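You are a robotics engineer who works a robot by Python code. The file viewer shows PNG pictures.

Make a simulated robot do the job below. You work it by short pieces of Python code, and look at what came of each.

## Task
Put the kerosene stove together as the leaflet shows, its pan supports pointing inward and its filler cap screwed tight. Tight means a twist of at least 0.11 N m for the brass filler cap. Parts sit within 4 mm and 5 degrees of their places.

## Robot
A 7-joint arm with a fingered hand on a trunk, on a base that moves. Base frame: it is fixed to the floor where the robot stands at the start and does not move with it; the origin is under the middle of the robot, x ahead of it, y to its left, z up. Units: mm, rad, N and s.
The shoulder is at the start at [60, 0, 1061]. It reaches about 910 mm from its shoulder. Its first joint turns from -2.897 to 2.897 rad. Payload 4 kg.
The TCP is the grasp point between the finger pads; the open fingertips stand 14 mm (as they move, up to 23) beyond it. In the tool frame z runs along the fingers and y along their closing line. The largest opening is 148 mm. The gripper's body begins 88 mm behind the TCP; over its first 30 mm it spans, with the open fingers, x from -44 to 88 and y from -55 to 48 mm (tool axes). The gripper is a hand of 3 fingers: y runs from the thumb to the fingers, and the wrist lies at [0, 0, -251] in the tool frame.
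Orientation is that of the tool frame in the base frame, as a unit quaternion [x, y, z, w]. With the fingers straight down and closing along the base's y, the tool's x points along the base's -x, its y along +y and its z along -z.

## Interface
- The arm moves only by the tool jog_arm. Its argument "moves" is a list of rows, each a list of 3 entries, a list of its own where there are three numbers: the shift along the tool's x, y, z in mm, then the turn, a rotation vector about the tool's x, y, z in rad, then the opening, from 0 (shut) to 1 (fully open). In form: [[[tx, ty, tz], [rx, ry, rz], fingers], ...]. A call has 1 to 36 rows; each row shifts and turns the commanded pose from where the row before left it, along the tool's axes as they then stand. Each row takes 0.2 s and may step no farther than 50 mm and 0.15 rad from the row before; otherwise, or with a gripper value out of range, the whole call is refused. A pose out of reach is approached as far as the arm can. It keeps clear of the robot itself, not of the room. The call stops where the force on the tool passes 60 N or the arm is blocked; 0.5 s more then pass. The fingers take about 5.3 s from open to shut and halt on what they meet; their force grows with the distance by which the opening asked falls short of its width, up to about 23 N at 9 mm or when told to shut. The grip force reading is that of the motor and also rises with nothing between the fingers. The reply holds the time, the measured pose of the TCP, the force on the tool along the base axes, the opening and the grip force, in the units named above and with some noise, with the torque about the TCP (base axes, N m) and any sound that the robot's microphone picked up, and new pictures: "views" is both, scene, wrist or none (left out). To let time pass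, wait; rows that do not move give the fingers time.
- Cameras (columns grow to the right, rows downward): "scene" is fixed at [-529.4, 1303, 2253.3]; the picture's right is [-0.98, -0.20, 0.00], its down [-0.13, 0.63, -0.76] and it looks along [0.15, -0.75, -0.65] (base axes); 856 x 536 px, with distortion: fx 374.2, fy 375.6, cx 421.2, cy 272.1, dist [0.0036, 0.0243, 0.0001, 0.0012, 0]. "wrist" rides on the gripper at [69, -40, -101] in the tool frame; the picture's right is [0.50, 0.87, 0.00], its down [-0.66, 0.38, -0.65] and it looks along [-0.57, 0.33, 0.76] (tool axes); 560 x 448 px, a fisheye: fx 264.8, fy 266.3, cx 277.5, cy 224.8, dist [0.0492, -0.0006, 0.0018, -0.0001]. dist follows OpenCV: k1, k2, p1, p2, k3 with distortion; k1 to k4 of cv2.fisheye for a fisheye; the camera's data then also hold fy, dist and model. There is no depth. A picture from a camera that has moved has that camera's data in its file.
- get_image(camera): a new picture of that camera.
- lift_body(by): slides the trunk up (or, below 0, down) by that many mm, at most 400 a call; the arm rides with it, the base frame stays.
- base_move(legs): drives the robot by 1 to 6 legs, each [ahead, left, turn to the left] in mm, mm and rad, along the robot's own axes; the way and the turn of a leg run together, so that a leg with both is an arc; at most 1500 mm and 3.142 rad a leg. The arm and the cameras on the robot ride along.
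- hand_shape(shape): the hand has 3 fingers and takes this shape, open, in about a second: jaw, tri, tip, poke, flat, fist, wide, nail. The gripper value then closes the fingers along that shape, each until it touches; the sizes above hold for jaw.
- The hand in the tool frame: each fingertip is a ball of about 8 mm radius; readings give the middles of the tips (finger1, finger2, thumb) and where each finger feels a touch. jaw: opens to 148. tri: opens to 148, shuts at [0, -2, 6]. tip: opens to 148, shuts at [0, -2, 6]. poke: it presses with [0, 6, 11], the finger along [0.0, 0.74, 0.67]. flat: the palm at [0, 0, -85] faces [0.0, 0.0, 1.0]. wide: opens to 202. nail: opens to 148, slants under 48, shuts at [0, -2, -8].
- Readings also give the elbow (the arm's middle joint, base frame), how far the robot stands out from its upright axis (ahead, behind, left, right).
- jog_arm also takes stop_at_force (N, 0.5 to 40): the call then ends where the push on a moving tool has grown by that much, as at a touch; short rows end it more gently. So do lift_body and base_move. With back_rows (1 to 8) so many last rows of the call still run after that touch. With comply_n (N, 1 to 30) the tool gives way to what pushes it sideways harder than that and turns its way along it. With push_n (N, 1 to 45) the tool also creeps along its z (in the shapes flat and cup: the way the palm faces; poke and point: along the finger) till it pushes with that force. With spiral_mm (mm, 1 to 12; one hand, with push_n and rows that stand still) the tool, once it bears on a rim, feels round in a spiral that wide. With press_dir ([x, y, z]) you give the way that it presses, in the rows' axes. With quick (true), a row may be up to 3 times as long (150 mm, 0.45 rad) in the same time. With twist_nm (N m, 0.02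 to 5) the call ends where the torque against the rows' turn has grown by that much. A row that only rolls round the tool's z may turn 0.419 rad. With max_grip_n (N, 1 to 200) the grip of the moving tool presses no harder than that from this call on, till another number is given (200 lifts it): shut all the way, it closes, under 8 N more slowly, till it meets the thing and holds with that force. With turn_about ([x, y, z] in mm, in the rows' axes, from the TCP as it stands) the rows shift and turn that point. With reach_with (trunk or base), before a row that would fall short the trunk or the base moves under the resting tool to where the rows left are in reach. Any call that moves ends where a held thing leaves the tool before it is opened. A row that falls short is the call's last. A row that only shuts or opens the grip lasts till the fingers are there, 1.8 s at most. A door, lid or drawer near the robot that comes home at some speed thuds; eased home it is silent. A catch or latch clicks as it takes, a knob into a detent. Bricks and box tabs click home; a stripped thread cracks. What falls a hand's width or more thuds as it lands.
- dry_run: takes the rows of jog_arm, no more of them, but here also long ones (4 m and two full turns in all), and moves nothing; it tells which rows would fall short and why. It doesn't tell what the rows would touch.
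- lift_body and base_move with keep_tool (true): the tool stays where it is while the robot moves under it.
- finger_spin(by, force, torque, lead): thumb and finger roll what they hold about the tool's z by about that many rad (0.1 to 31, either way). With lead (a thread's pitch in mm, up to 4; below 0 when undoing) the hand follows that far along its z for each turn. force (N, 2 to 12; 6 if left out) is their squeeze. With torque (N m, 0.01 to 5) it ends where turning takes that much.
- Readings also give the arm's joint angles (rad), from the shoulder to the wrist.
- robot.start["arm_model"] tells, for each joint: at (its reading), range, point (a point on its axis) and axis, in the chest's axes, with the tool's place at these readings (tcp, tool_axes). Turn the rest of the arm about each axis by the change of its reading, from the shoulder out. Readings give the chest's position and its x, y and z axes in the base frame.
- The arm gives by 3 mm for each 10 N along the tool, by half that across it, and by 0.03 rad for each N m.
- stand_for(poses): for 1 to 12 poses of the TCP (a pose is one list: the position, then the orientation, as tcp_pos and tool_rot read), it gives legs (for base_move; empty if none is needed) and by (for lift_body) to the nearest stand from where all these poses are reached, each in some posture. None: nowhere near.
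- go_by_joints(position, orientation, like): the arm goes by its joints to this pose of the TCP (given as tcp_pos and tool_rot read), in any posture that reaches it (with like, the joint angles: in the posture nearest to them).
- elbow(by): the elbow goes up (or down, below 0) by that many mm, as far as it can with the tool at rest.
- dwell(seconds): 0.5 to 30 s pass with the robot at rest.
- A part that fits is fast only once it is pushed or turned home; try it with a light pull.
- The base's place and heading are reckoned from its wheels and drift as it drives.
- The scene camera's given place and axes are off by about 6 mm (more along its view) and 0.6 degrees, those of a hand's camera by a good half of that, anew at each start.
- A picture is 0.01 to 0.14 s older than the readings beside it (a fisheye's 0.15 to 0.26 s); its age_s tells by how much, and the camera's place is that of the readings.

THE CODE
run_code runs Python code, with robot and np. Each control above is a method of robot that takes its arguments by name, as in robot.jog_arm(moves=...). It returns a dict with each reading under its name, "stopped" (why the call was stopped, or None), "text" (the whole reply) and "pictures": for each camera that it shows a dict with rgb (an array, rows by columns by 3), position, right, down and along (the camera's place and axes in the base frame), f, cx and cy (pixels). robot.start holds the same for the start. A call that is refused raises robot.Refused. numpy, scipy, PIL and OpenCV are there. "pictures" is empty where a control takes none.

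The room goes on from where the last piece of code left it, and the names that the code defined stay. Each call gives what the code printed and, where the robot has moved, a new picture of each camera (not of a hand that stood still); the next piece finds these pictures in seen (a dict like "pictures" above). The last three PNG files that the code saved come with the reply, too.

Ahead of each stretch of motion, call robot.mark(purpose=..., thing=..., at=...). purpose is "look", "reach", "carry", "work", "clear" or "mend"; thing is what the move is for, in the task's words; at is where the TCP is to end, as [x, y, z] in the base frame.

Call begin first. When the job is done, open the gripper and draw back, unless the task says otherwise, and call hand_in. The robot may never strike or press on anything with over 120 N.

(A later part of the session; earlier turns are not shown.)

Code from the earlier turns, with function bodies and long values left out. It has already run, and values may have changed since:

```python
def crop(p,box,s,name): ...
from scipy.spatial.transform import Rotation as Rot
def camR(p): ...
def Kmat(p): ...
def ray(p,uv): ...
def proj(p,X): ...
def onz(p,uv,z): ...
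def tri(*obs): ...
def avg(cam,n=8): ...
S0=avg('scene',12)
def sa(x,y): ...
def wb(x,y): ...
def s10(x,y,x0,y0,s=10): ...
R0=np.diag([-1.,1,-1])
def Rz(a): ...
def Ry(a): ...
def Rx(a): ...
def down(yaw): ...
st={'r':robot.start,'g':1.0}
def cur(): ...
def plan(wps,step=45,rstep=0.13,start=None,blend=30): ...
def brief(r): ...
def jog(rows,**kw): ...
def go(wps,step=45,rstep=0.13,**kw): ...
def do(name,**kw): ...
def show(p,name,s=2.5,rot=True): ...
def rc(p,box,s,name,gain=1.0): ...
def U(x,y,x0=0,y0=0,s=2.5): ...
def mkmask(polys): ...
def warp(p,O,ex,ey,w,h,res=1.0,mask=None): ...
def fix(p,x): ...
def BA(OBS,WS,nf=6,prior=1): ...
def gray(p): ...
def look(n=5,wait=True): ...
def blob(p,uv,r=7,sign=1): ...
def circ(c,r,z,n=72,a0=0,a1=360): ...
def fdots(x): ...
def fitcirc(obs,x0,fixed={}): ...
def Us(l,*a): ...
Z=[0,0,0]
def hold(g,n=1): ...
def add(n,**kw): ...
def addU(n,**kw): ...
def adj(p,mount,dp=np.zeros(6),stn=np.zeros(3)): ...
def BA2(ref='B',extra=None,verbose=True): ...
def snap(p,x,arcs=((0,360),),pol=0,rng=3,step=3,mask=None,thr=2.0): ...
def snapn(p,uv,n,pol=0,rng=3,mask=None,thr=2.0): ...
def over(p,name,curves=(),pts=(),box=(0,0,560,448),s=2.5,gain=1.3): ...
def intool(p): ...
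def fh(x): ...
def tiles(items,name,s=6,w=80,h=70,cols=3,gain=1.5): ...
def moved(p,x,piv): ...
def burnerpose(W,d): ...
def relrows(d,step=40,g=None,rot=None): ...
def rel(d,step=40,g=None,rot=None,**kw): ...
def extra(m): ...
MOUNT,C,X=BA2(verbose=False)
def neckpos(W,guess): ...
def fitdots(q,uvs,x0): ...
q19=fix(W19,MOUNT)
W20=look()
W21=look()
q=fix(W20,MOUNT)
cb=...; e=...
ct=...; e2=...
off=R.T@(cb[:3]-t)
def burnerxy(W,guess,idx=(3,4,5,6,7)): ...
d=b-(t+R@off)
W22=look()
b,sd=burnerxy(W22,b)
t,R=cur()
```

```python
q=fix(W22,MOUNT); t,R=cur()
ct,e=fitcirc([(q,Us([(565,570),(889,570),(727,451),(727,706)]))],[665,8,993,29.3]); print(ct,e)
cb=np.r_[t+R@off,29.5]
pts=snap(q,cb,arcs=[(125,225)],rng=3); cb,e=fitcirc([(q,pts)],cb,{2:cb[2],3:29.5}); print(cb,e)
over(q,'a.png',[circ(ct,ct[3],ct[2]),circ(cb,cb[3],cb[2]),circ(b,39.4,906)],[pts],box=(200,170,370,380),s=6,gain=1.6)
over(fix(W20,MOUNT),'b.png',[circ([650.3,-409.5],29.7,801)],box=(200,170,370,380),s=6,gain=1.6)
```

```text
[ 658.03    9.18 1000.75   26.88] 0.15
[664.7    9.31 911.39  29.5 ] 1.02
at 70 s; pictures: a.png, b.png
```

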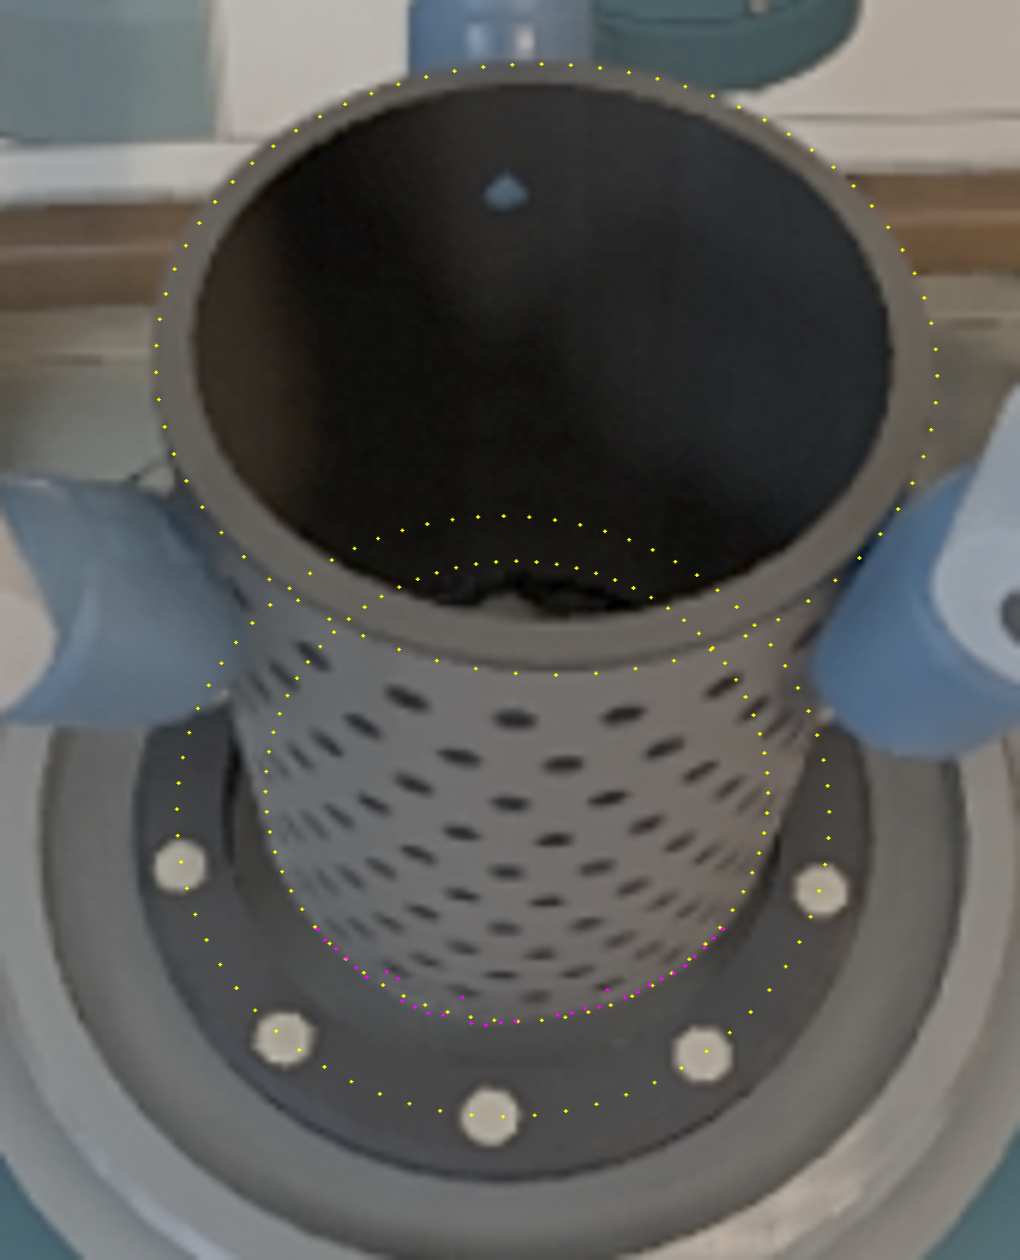

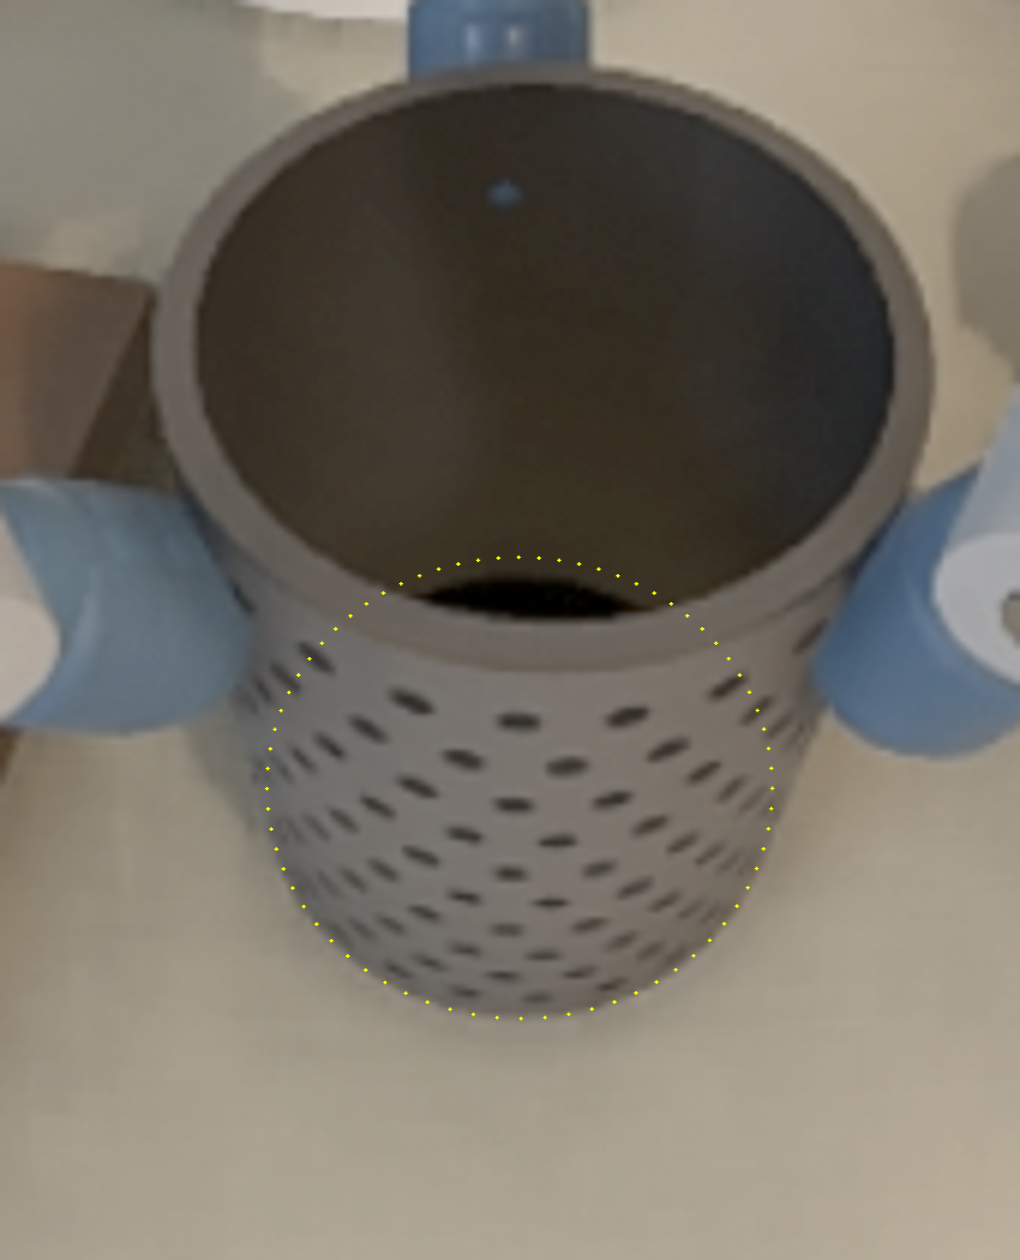

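```python
p,R=cur()
r=jog(plan([(p+[0.5,1.3,-4],),(p+[0.5,1.3,-19],)],step=2.5),stop_at_force=5); W23=look(); brief(st['r'])
b,sd=burnerxy(W23,b); t,R=cur(); print(b,sd,t+R@off,t)
over(fix(W23,MOUNT),'a.png',[circ(b,29.5,896.5)],box=(200,170,370,380),s=6,gain=1.6)
```

```text
t 72.4 pos [664.4, 9.9, 970.0] yaw/ry/rx [-34.91   0.07  -0.22] F [-0.7, -0.8, 1.1] T [0.0, -0.02, -0.02] gap 55.0 grip 14.1 stop stopped in row 7: the force on the tool changed by as much as was asked; the commanded pose now lies on the row's line, as far along as the tool got
   q [-0.62, 0.384, -0.124, 1.738, 0.052, 1.026, -0.482] tips [[27.4, 15.7, 5.2], [-30.6, 20.3, 5.9], [0.2, -35.1, 5.0]] {'touch': [[23.3, 14.8, 4.9], [-27.4, 15.8, 5.2], [-0.8, -30.1, 5.4]], "joints allow a turn about the tool's z of": [4.363, -3.491], 'stopped in row 7': "the force on the tool changed by as much as was asked; the commanded pose now lies on the row's line, as far along as the tool got"}
t 72.9 pos [664.4, 10.0, 970.0] yaw/ry/rx [-34.91   0.07  -0.22] F [-0.2, -0.2, 1.6] T [-0.01, -0.03, 0.04] gap 55.0 grip 13.7 stop None
   q [-0.62, 0.384, -0.124, 1.738, 0.052, 1.026, -0.482] tips [[27.4, 15.7, 5.2], [-30.6, 20.3, 5.9], [0.2, -35.1, 5.0]] {'mean force': [-0.63, -0.91, 1.4], 'touch': [[22.9, 13.8, 5.8], [-27.3, 16.1, 4.8], [-0.1, -29.9, 4.3]]}
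[666.008   8.71  906.   ] [0.029 0.067 0.   ] [665.392   9.963 898.294] [664.4  10.  970. ]
at 73 s; pictures: scene, wrist, a.png
```

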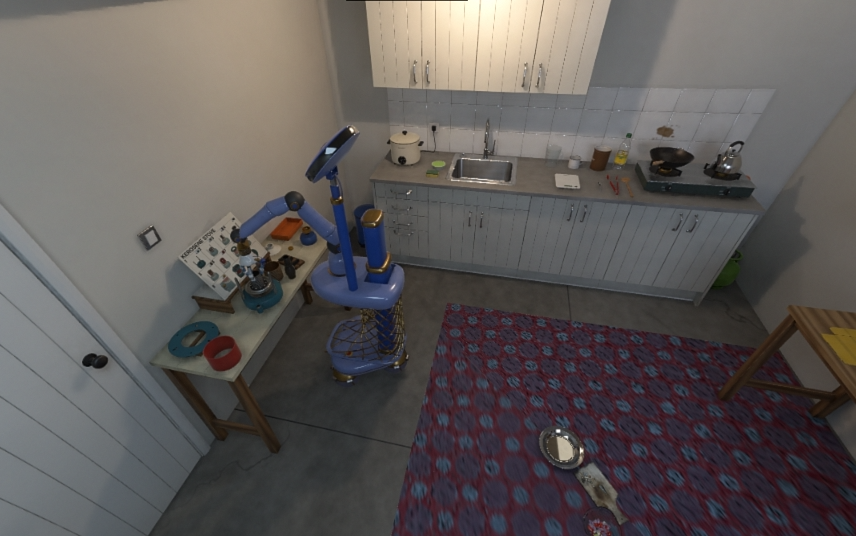

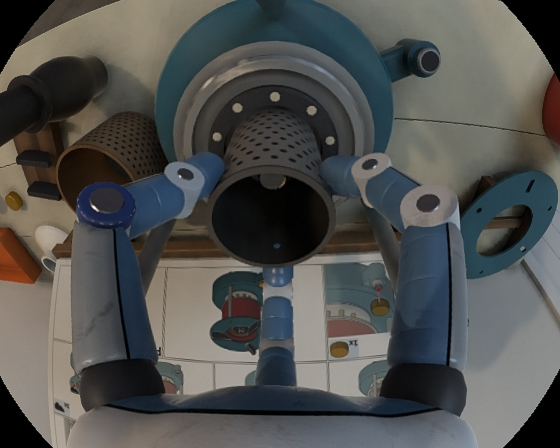

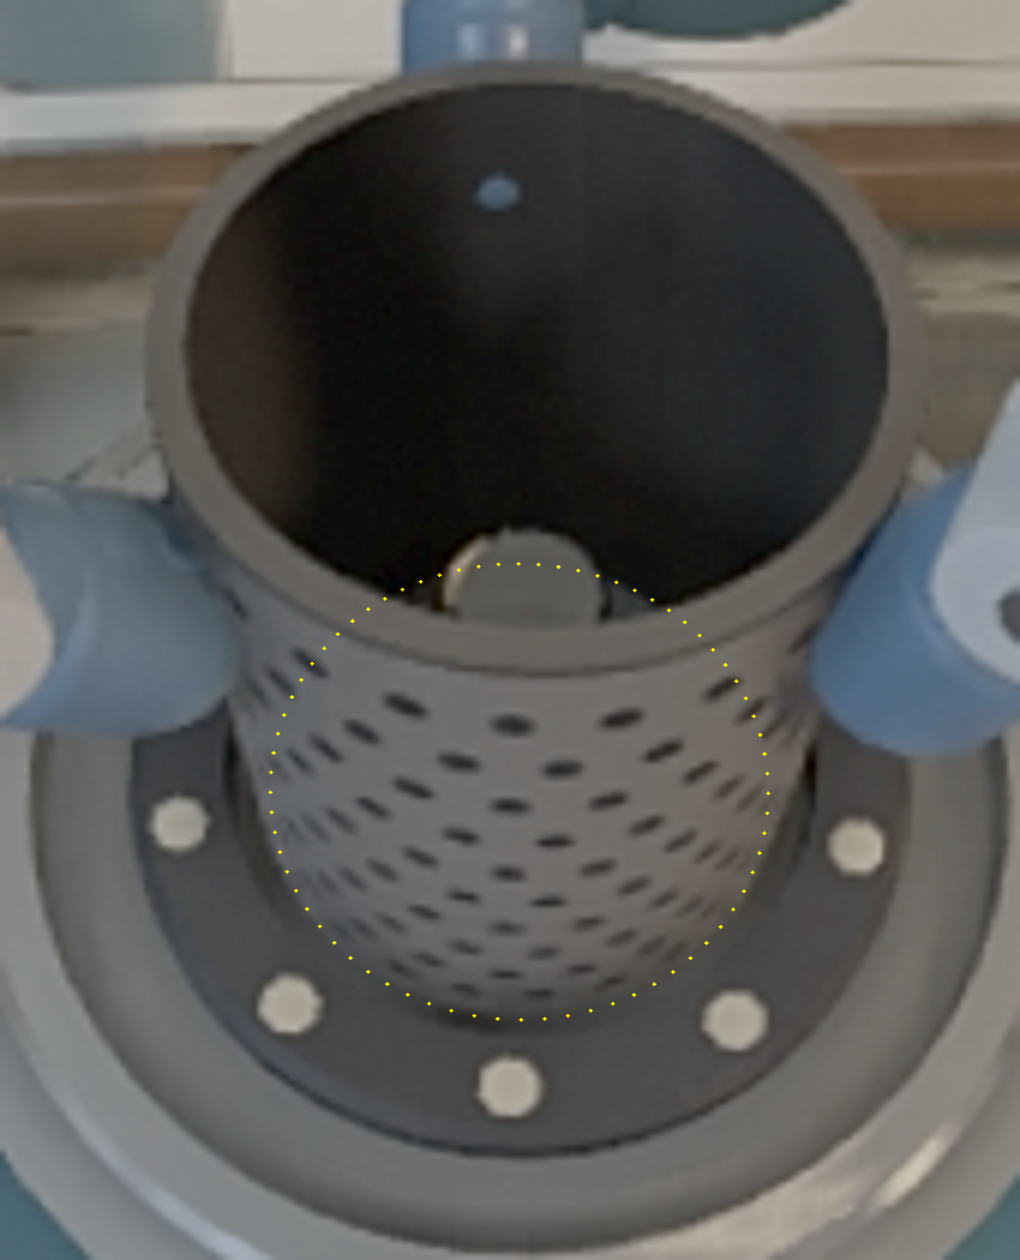

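```python
robot.mark(purpose='clear',thing='inner perforated sleeve',at=[655,0,1045])
p,R=cur()
st['g']=0.52
jog(hold(0.52,1)+plan([(p+[0,0,40],),((655,-5,1045),down(-38))],step=25))
W24=look(); q=fix(W24,MOUNT)
b,sd=burnerxy(W24,np.array([665,9.5,906.])); ct=[b[0],b[1],978.5,26.55]
for _ in range(2): ct,e=fitcirc([(q,snap(q,ct,pol=1,rng=3))],ct,{3:26.55})
print(b,sd,ct,e); show(W24,'a.png')
```

```text
t 75.4 pos [654.6, -4.9, 1047.0] yaw/ry/rx [-37.81  -0.11  -0.04] F [0.7, 1.2, 0.1] T [-0.01, 0.0, 0.0] gap 76.3 grip 0.1 stop None
   q [-0.613, 0.258, -0.133, 1.674, 0.035, 1.21, -0.438] tips [[40.1, 23.2, 6.1], [-39.5, 23.8, 6.3], [0.1, -45.8, 5.7]] {"joints allow a turn about the tool's z of": [4.363, -2.618]}
[664.387  10.946 906.   ] [0.128 0.033 0.   ] [664.47  10.79 980.5   26.55] 0.14
at 76 s; pictures: scene, wrist, a.png
```

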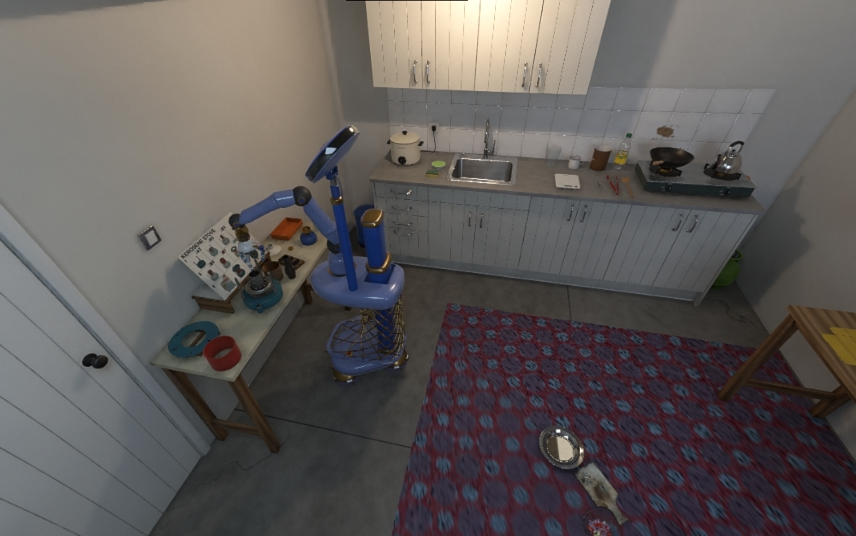

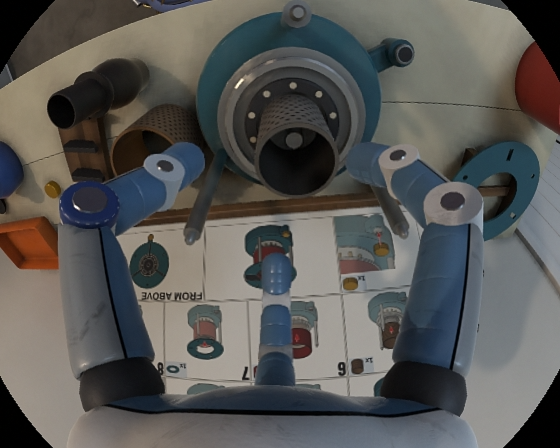

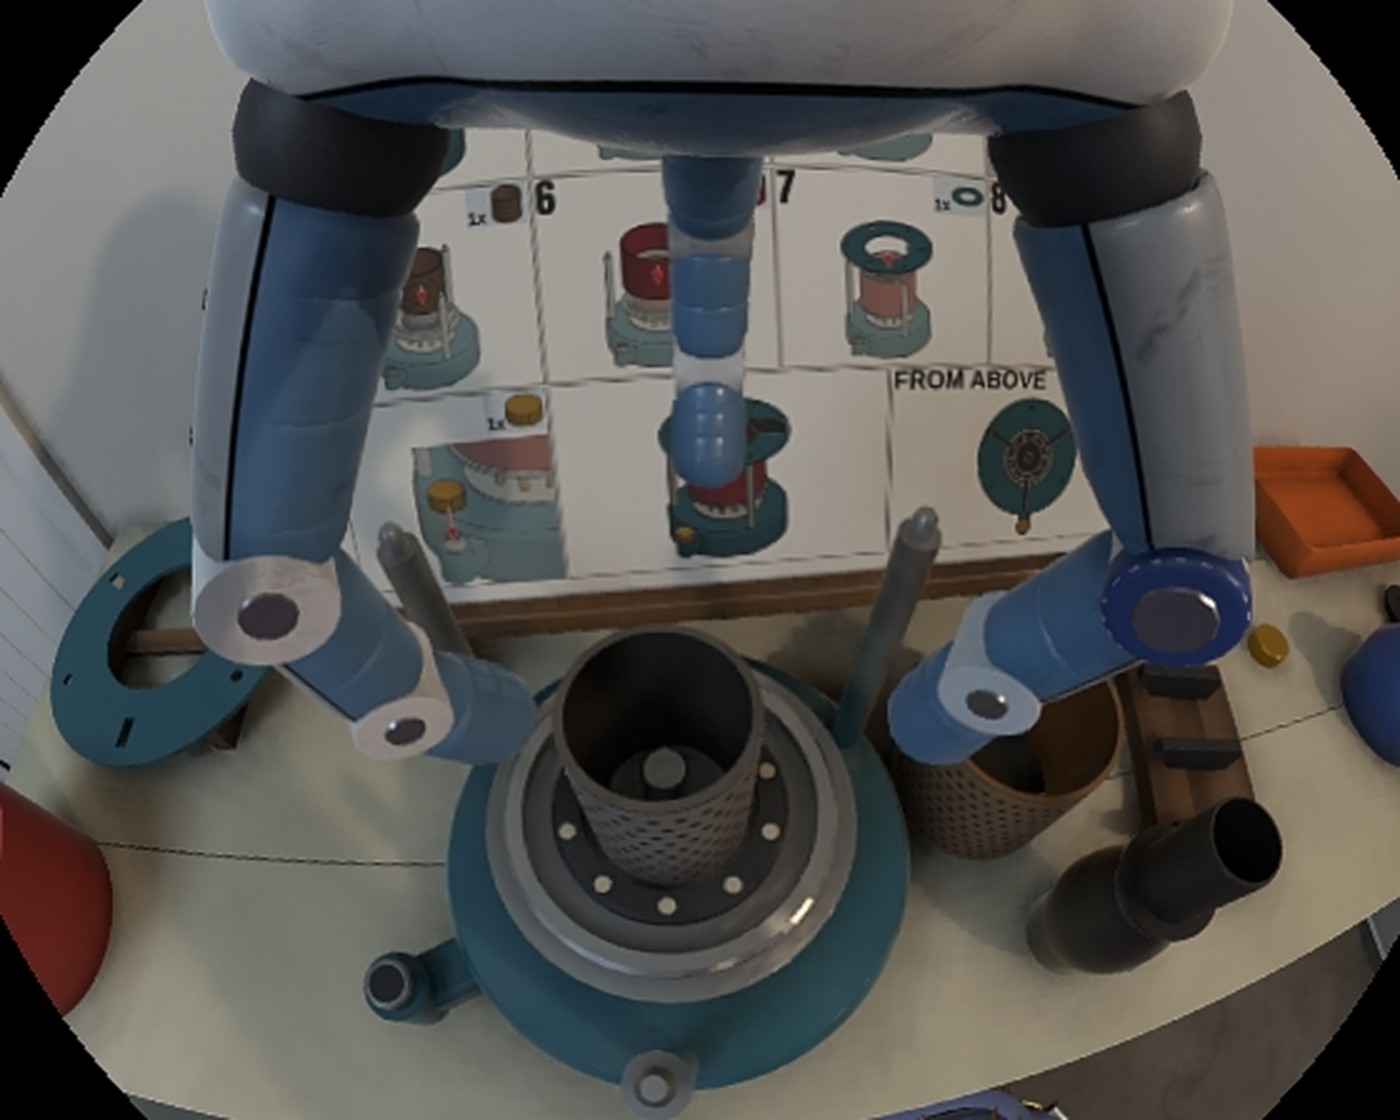

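```python
print('chimney base',onz(C['W0'],U(530,915,480,160,9),801),onz(q19,U(1268,757),801))
cbase=onz(q19,U(1268,757),801)
print(proj(S0,[cbase,cbase+[0,0,150]]),s10(782,290,240,200),s10(745,120,240,200))
print('tray',onz(q19,Us([(915,535),(1120,532)]),801),onz(C['W0'],U(622,608,480,160,9),801))
over(q19,'a.png',[circ(cbase,22,801),circ(cbase,32,850),circ(cbase,20,950)],box=(420,180,560,380),s=6,gain=1.3)
rows=plan([((670,-150,1065),down(-60),0.25),((700,-480,1030),down(-110)),((718,-650,985),down(-130)),((720,-664,890),down(-130))])
print(robot.dry_run(moves=rows+[[[0,0,65],Z,0.25]])['text'])
```

```text
chimney base [ 630.321 -678.712  801.   ] [ 627.303 -679.83   801.   ]
[[315.072 229.44 ]
 [310.953 210.582]] (317.75, 228.55) (314.05, 211.55)
tray [[ 782.826 -529.696  801.   ]
 [ 775.651 -660.448  801.   ]] [ 780.424 -742.737  801.   ]
every row is in reach
fingertips at the last pose, as now bent (base frame): [[761.0, -647.0, 814.0], [710.0, -709.0, 814.0], [683.0, -633.0, 815.0]]
at 76 s; pictures: scene, wrist, a.png
```

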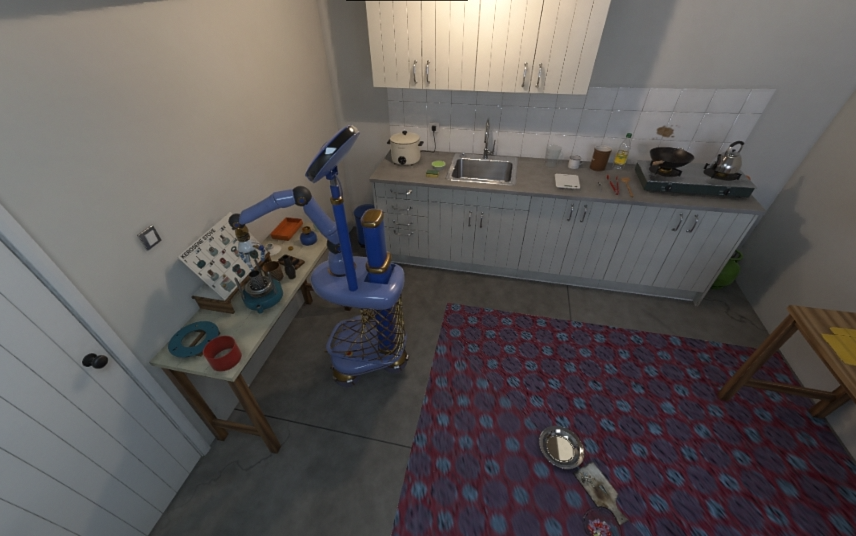

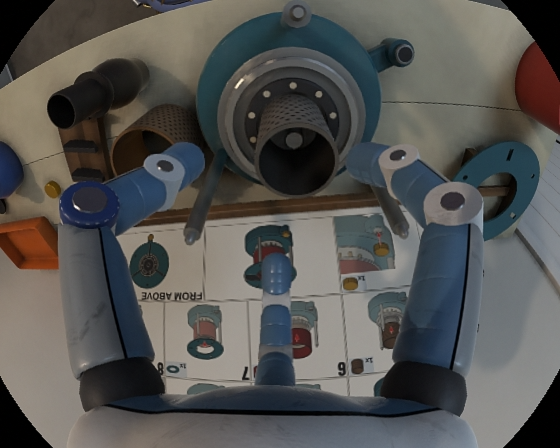

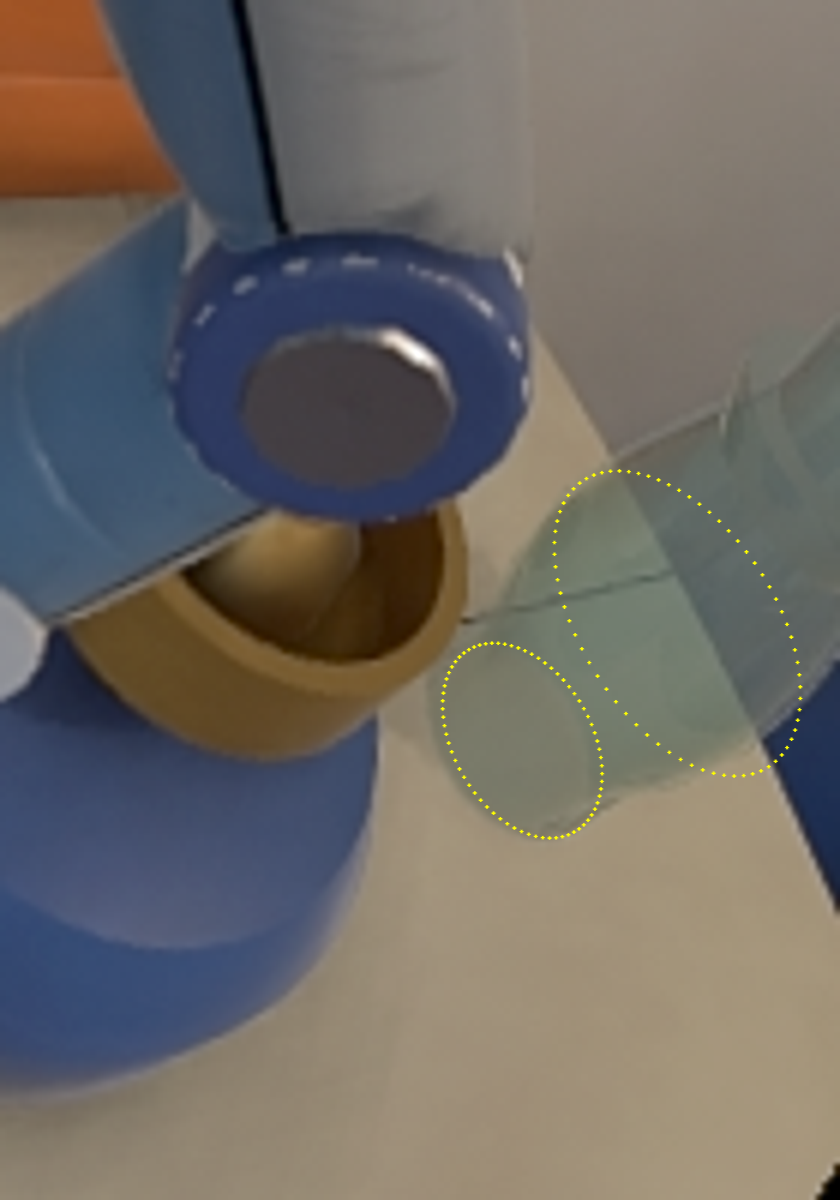

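```python
robot.mark(purpose='reach',thing='lid of the inner sleeve',at=[719,-669,824])
go([((665,-150,1065),down(-62),0.25),((700,-480,1030),down(-115)),((720,-645,985),down(-135)),((723,-662,940),),((723,-664,885),)])
W25=look(); brief(st['r']); show(W25,'a.png')
```

```text
t 79.9 pos [716.7, -665.0, 880.2] yaw/ry/rx [-135.08    0.26    0.02] F [-0.6, -0.6, -0.7] T [-0.01, -0.04, 0.04] gap 36.0 grip 0.1 stop None
   q [0.593, 1.124, -0.545, 0.791, 0.501, 1.328, -0.192] tips [[21.8, 13.5, 6.1], [-23.1, 12.8, 5.9], [-0.7, -26.1, 6.2]] {"joints allow a turn about the tool's z of": [3.316, -2.967]}
t 80.4 pos [716.9, -665.0, 880.3] yaw/ry/rx [-135.08    0.26    0.02] F [0.6, -0.2, 0.2] T [-0.02, -0.04, -0.01] gap 36.0 grip 0.1 stop None
   q [0.592, 1.122, -0.545, 0.792, 0.501, 1.326, -0.192] tips [[21.8, 13.5, 6.1], [-23.1, 12.8, 5.9], [-0.7, -26.1, 6.2]] {'mean force': [-0.25, -0.15, 0.15]}
at 80 s; pictures: scene, wrist, a.png
```

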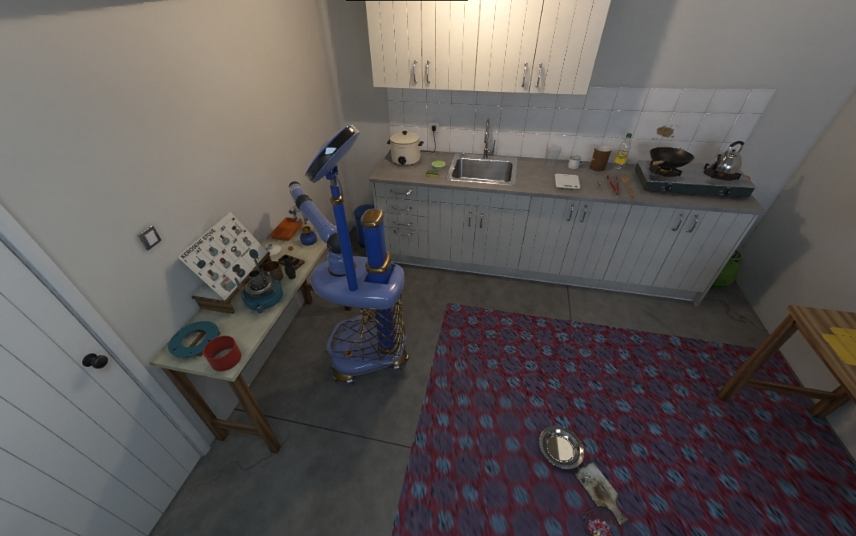

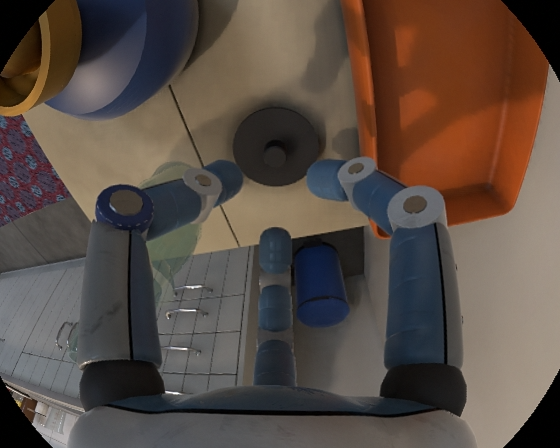

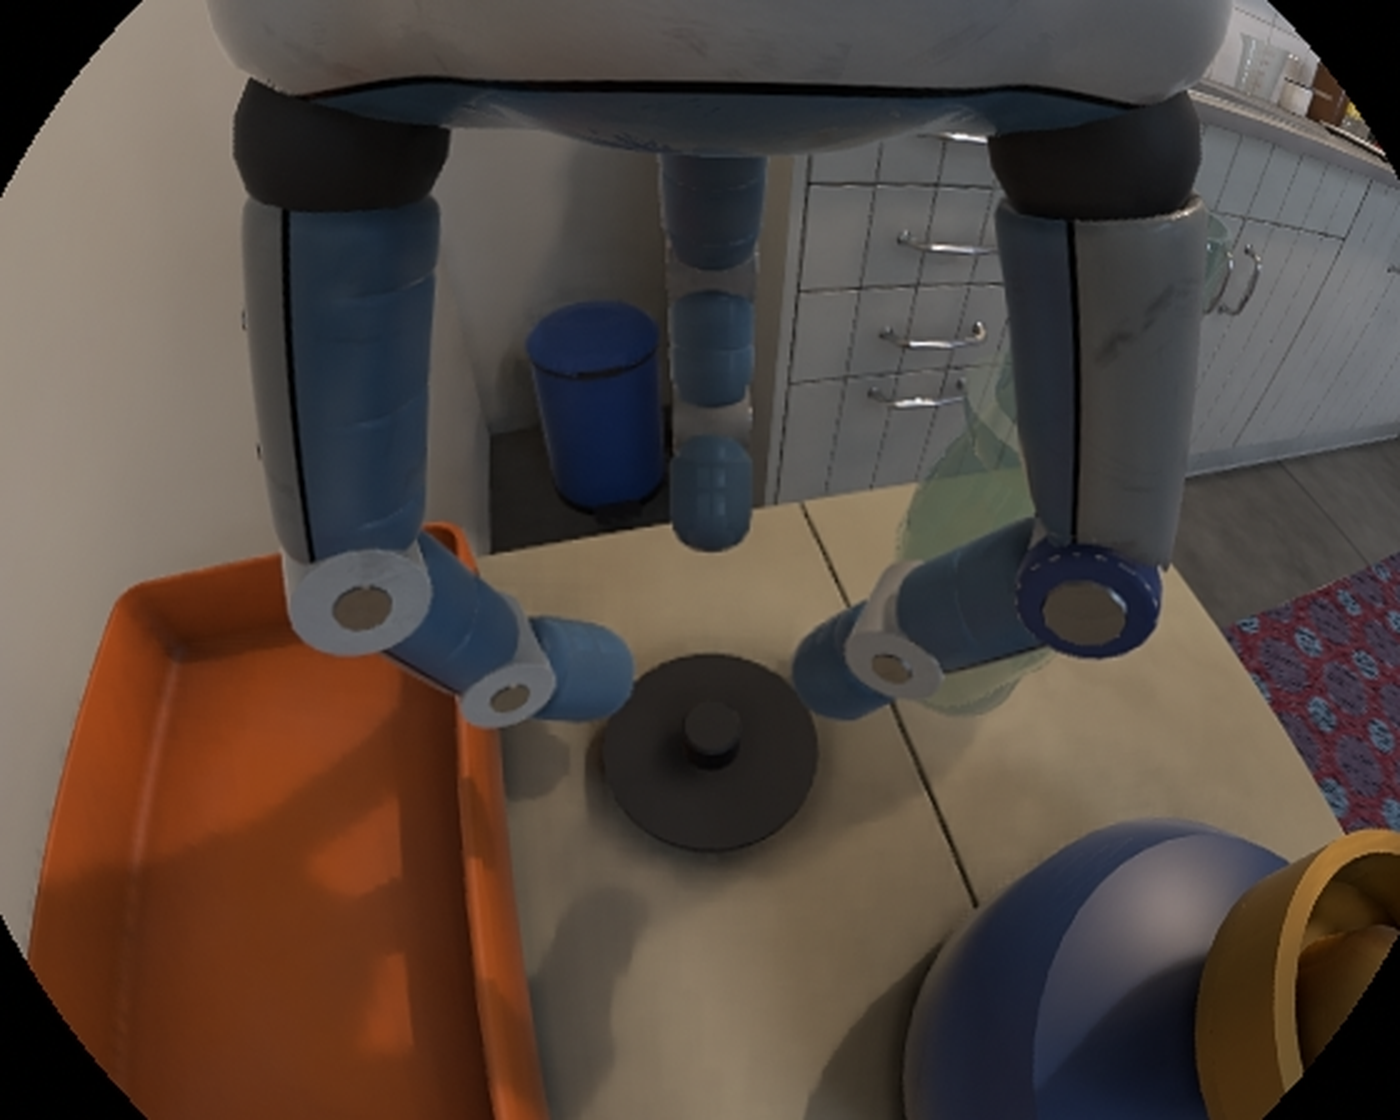

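```python
import re,ast
def drytips(rows):
    t=robot.dry_run(moves=rows)['text']; return np.array(ast.literal_eval(re.search(r'base frame\): (\[\[.*?\]\])',t).group(1))).mean(0)
def cmdpose():
    g=st['g']; A=[(drytips([[list(v),Z,g]]),drytips([[list(-v),Z,g]])) for v in np.eye(3)*1000]
    M=np.array([(a-b)/2000 for a,b in A]).T; u,s,vt=np.linalg.svd(M); R=u@vt
    return np.mean([(a+b)/2 for a,b in A],0)-R@np.mean(st['r']['fingertips'],0),R,s
import time; t0=time.time()
try:
    pc,Rc,s=cmdpose(); print(pc,Rot.from_matrix(Rc@R0.T).as_euler('zyx',degrees=True),s,time.time()-t0)
except Exception as ex: print('x',ex, robot.dry_run(moves=[[[1000,0,0],Z,st['g']]])['text'])
q25=fix(W25,MOUNT)
c,e=fitcirc([(q25,Us([(603,750),(818,750),(712,654),(710,850)]))],[719,-669,810,31],{2:810}); print(c,e)
print(onz(q25,U(712,727),822),onz(q25,U(712,727),826))
rc(W25,(225,245,345,360),8,'a.png',2.0)
```

```text
[ 721.496 -663.066  880.457] [-135.162    0.142    0.266] [1. 1. 1.] 8.602368831634521
[ 718.15 -666.9   810.     29.91] 0.05
[ 718.023 -666.569  822.   ] [ 718.591 -664.708  826.   ]
at 80 s; pictures: scene, wrist, a.png
```

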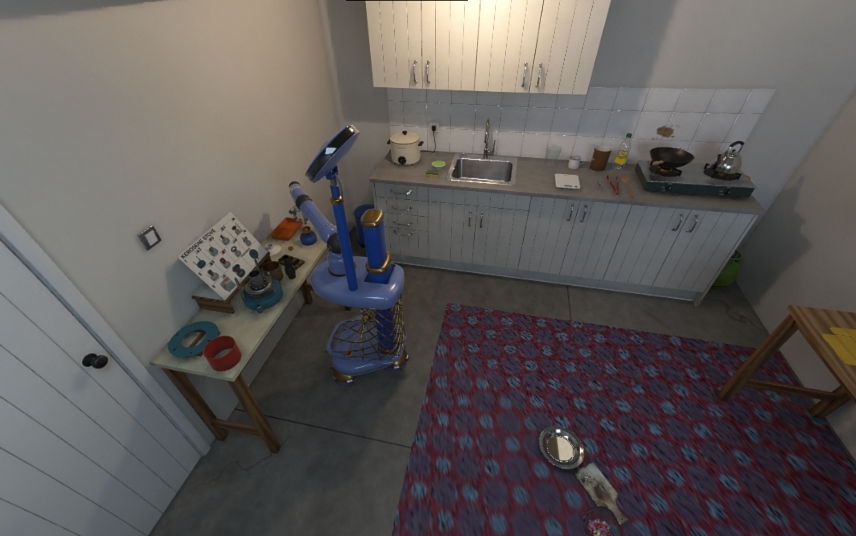

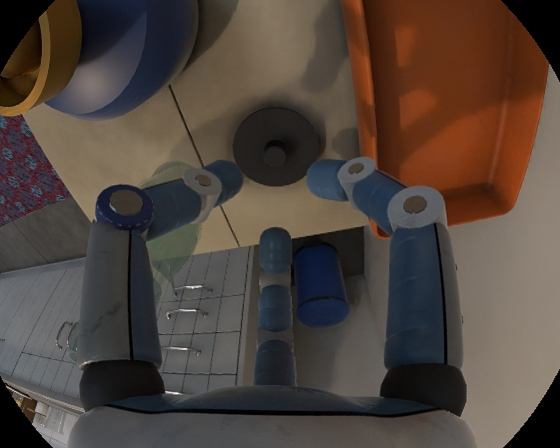

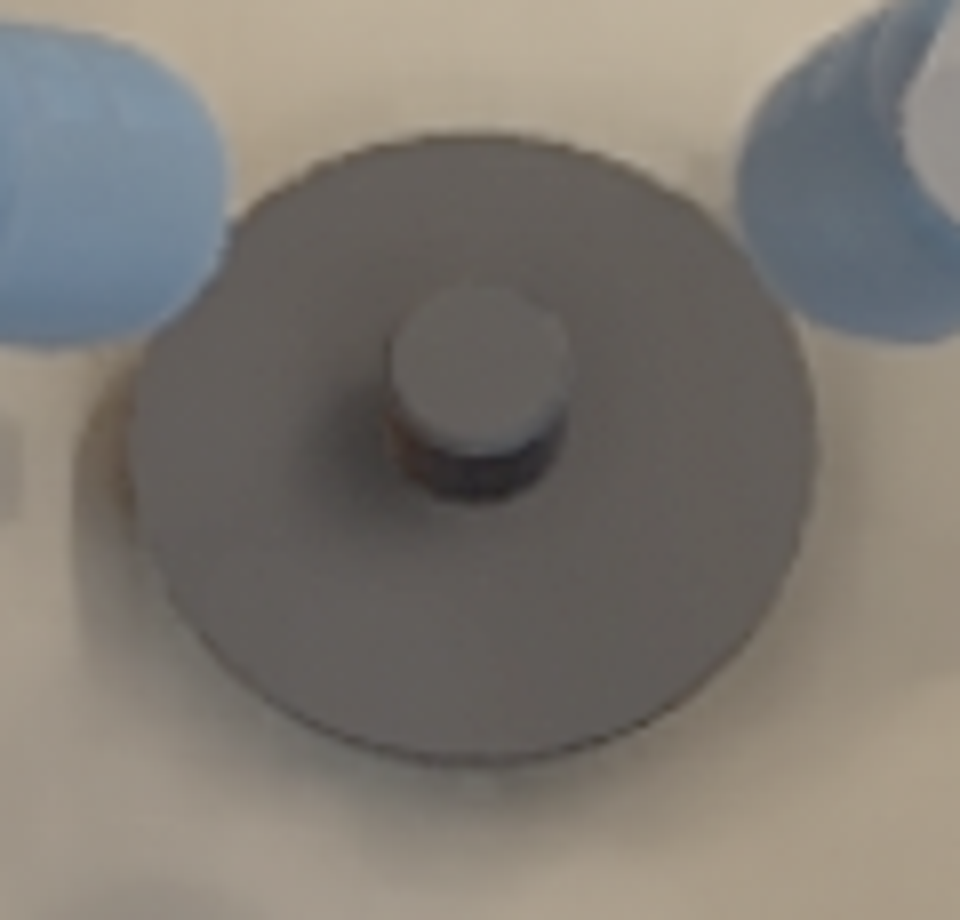

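```python
rel((0.3,0,-42),14,g=0.19)
W26=look(); brief(st['r']); q26=fix(W26,MOUNT)
k=[718.1,-666.6,822,7.3]
print(tri((q25,U(480,368,225,245,8)),(q26,proj(q26,k[:3])[0])))
over(q26,'a.png',[circ(c,c[3],c[2]),circ(k,7.3,822,24)],box=(215,205,355,330),s=8,gain=2)
```

```text
t 81.6 pos [720.0, -663.6, 838.5] yaw/ry/rx [-135.08    0.26    0.02] F [0.5, 0.7, -0.7] T [0.0, 0.02, 0.01] gap 28.8 grip 0.0 stop None
   q [0.576, 1.182, -0.565, 0.815, 0.546, 1.26, -0.208] tips [[19.3, 10.9, 5.2], [-18.7, 11.5, 4.8], [0.3, -22.3, 5.7]] {"joints allow a turn about the tool's z of": [3.316, -2.967]}
t 82.1 pos [720.0, -663.7, 838.5] yaw/ry/rx [-135.08    0.26    0.02] F [-0.4, -0.3, 0.1] T [-0.04, 0.01, -0.05] gap 28.4 grip 0.1 stop None
   q [0.576, 1.182, -0.565, 0.815, 0.546, 1.26, -0.208] tips [[19.7, 10.4, 6.2], [-18.9, 10.8, 5.6], [0.3, -22.3, 5.7]] {'mean force': [-0.37, -0.01, -0.14]}
(array([ 718.1, -666.4,  822.2]), [array([0.1, 0. ]), array([-0.1, -0. ])])
at 82 s; pictures: scene, wrist, a.png
```

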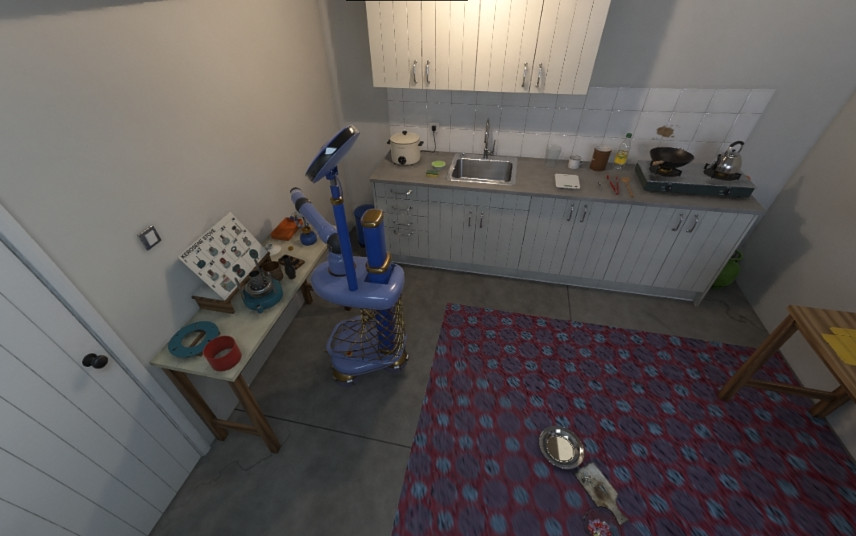

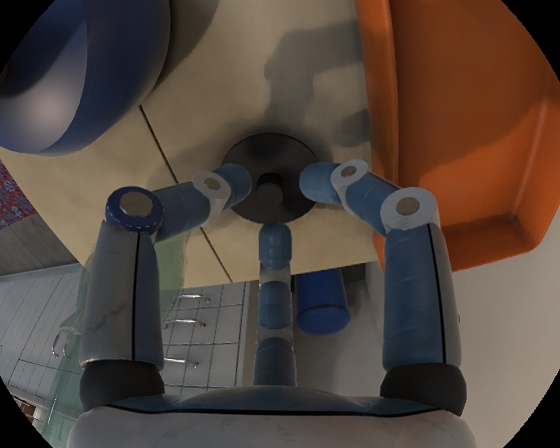

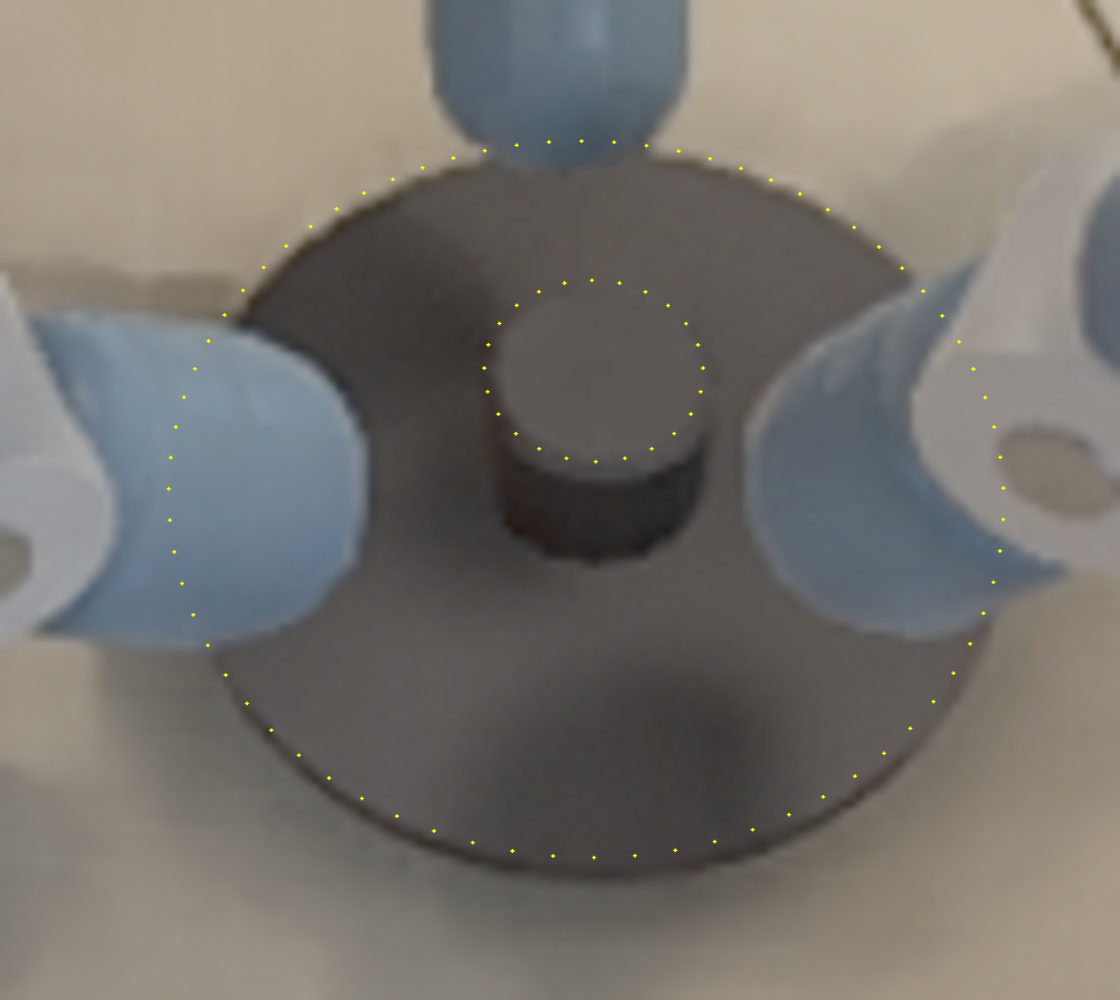

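```python
p,R=cur()
r=jog(plan([(p+[-2.3,-0.8,-6],),(p+[-2.3,-0.8,-20],)],step=2.5)+[[[0,0,-1.2],Z,0.19]],stop_at_force=4,back_rows=1)
r=jog(hold(0,2),max_grip_n=10)
W27=look(); brief(st['r']); rc(W27,(200,170,370,320),7,'a.png',2)
```

```text
t 84.7 pos [719.8, -663.4, 825.9] yaw/ry/rx [-135.08    0.26    0.02] F [0.1, 0.7, 1.2] T [0.01, 0.0, -0.03] gap 28.6 grip 0.1 stop None
   q [0.578, 1.196, -0.559, 0.827, 0.548, 1.236, -0.213] tips [[19.7, 10.4, 6.2], [-18.9, 10.8, 5.6], [0.3, -22.3, 5.7]] {"joints allow a turn about the tool's z of": [3.316, -3.142], 'a touch in row 9; it went on from row 10': ''}
t 86.5 pos [719.8, -663.4, 826.0] yaw/ry/rx [-135.08    0.26    0.02] F [0.5, -0.7, -0.7] T [-0.02, 0.03, -0.03] gap 11.3 grip 7.2 stop None
   q [0.578, 1.196, -0.559, 0.826, 0.546, 1.236, -0.211] tips [[9.5, 6.0, 4.7], [-12.6, 7.9, 5.9], [0.0, -13.8, 5.8]] {'mean force': [-0.23, 0.21, 0.13], 'touch': [[4.9, 3.0, 5.1], [-8.7, 5.0, 5.5], [-0.7, -7.8, 5.8]], "joints allow a turn about the tool's z of": [3.316, -3.142]}
t 87.0 pos [719.9, -663.4, 826.0] yaw/ry/rx [-135.08    0.26    0.02] F [-0.6, 0.6, -0.2] T [0.02, -0.01, 0.01] gap 11.3 grip 7.1 stop None
   q [0.578, 1.196, -0.559, 0.826, 0.548, 1.236, -0.211] tips [[9.5, 6.0, 4.7], [-12.6, 7.9, 5.9], [0.0, -13.8, 5.8]] {'mean force': [0.25, 0.23, 0.07], 'touch': [[5.4, 2.9, 4.6], [-9.0, 4.9, 6.9], [-0.4, -6.8, 5.6]]}
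at 87 s; pictures: scene, wrist, a.png
```

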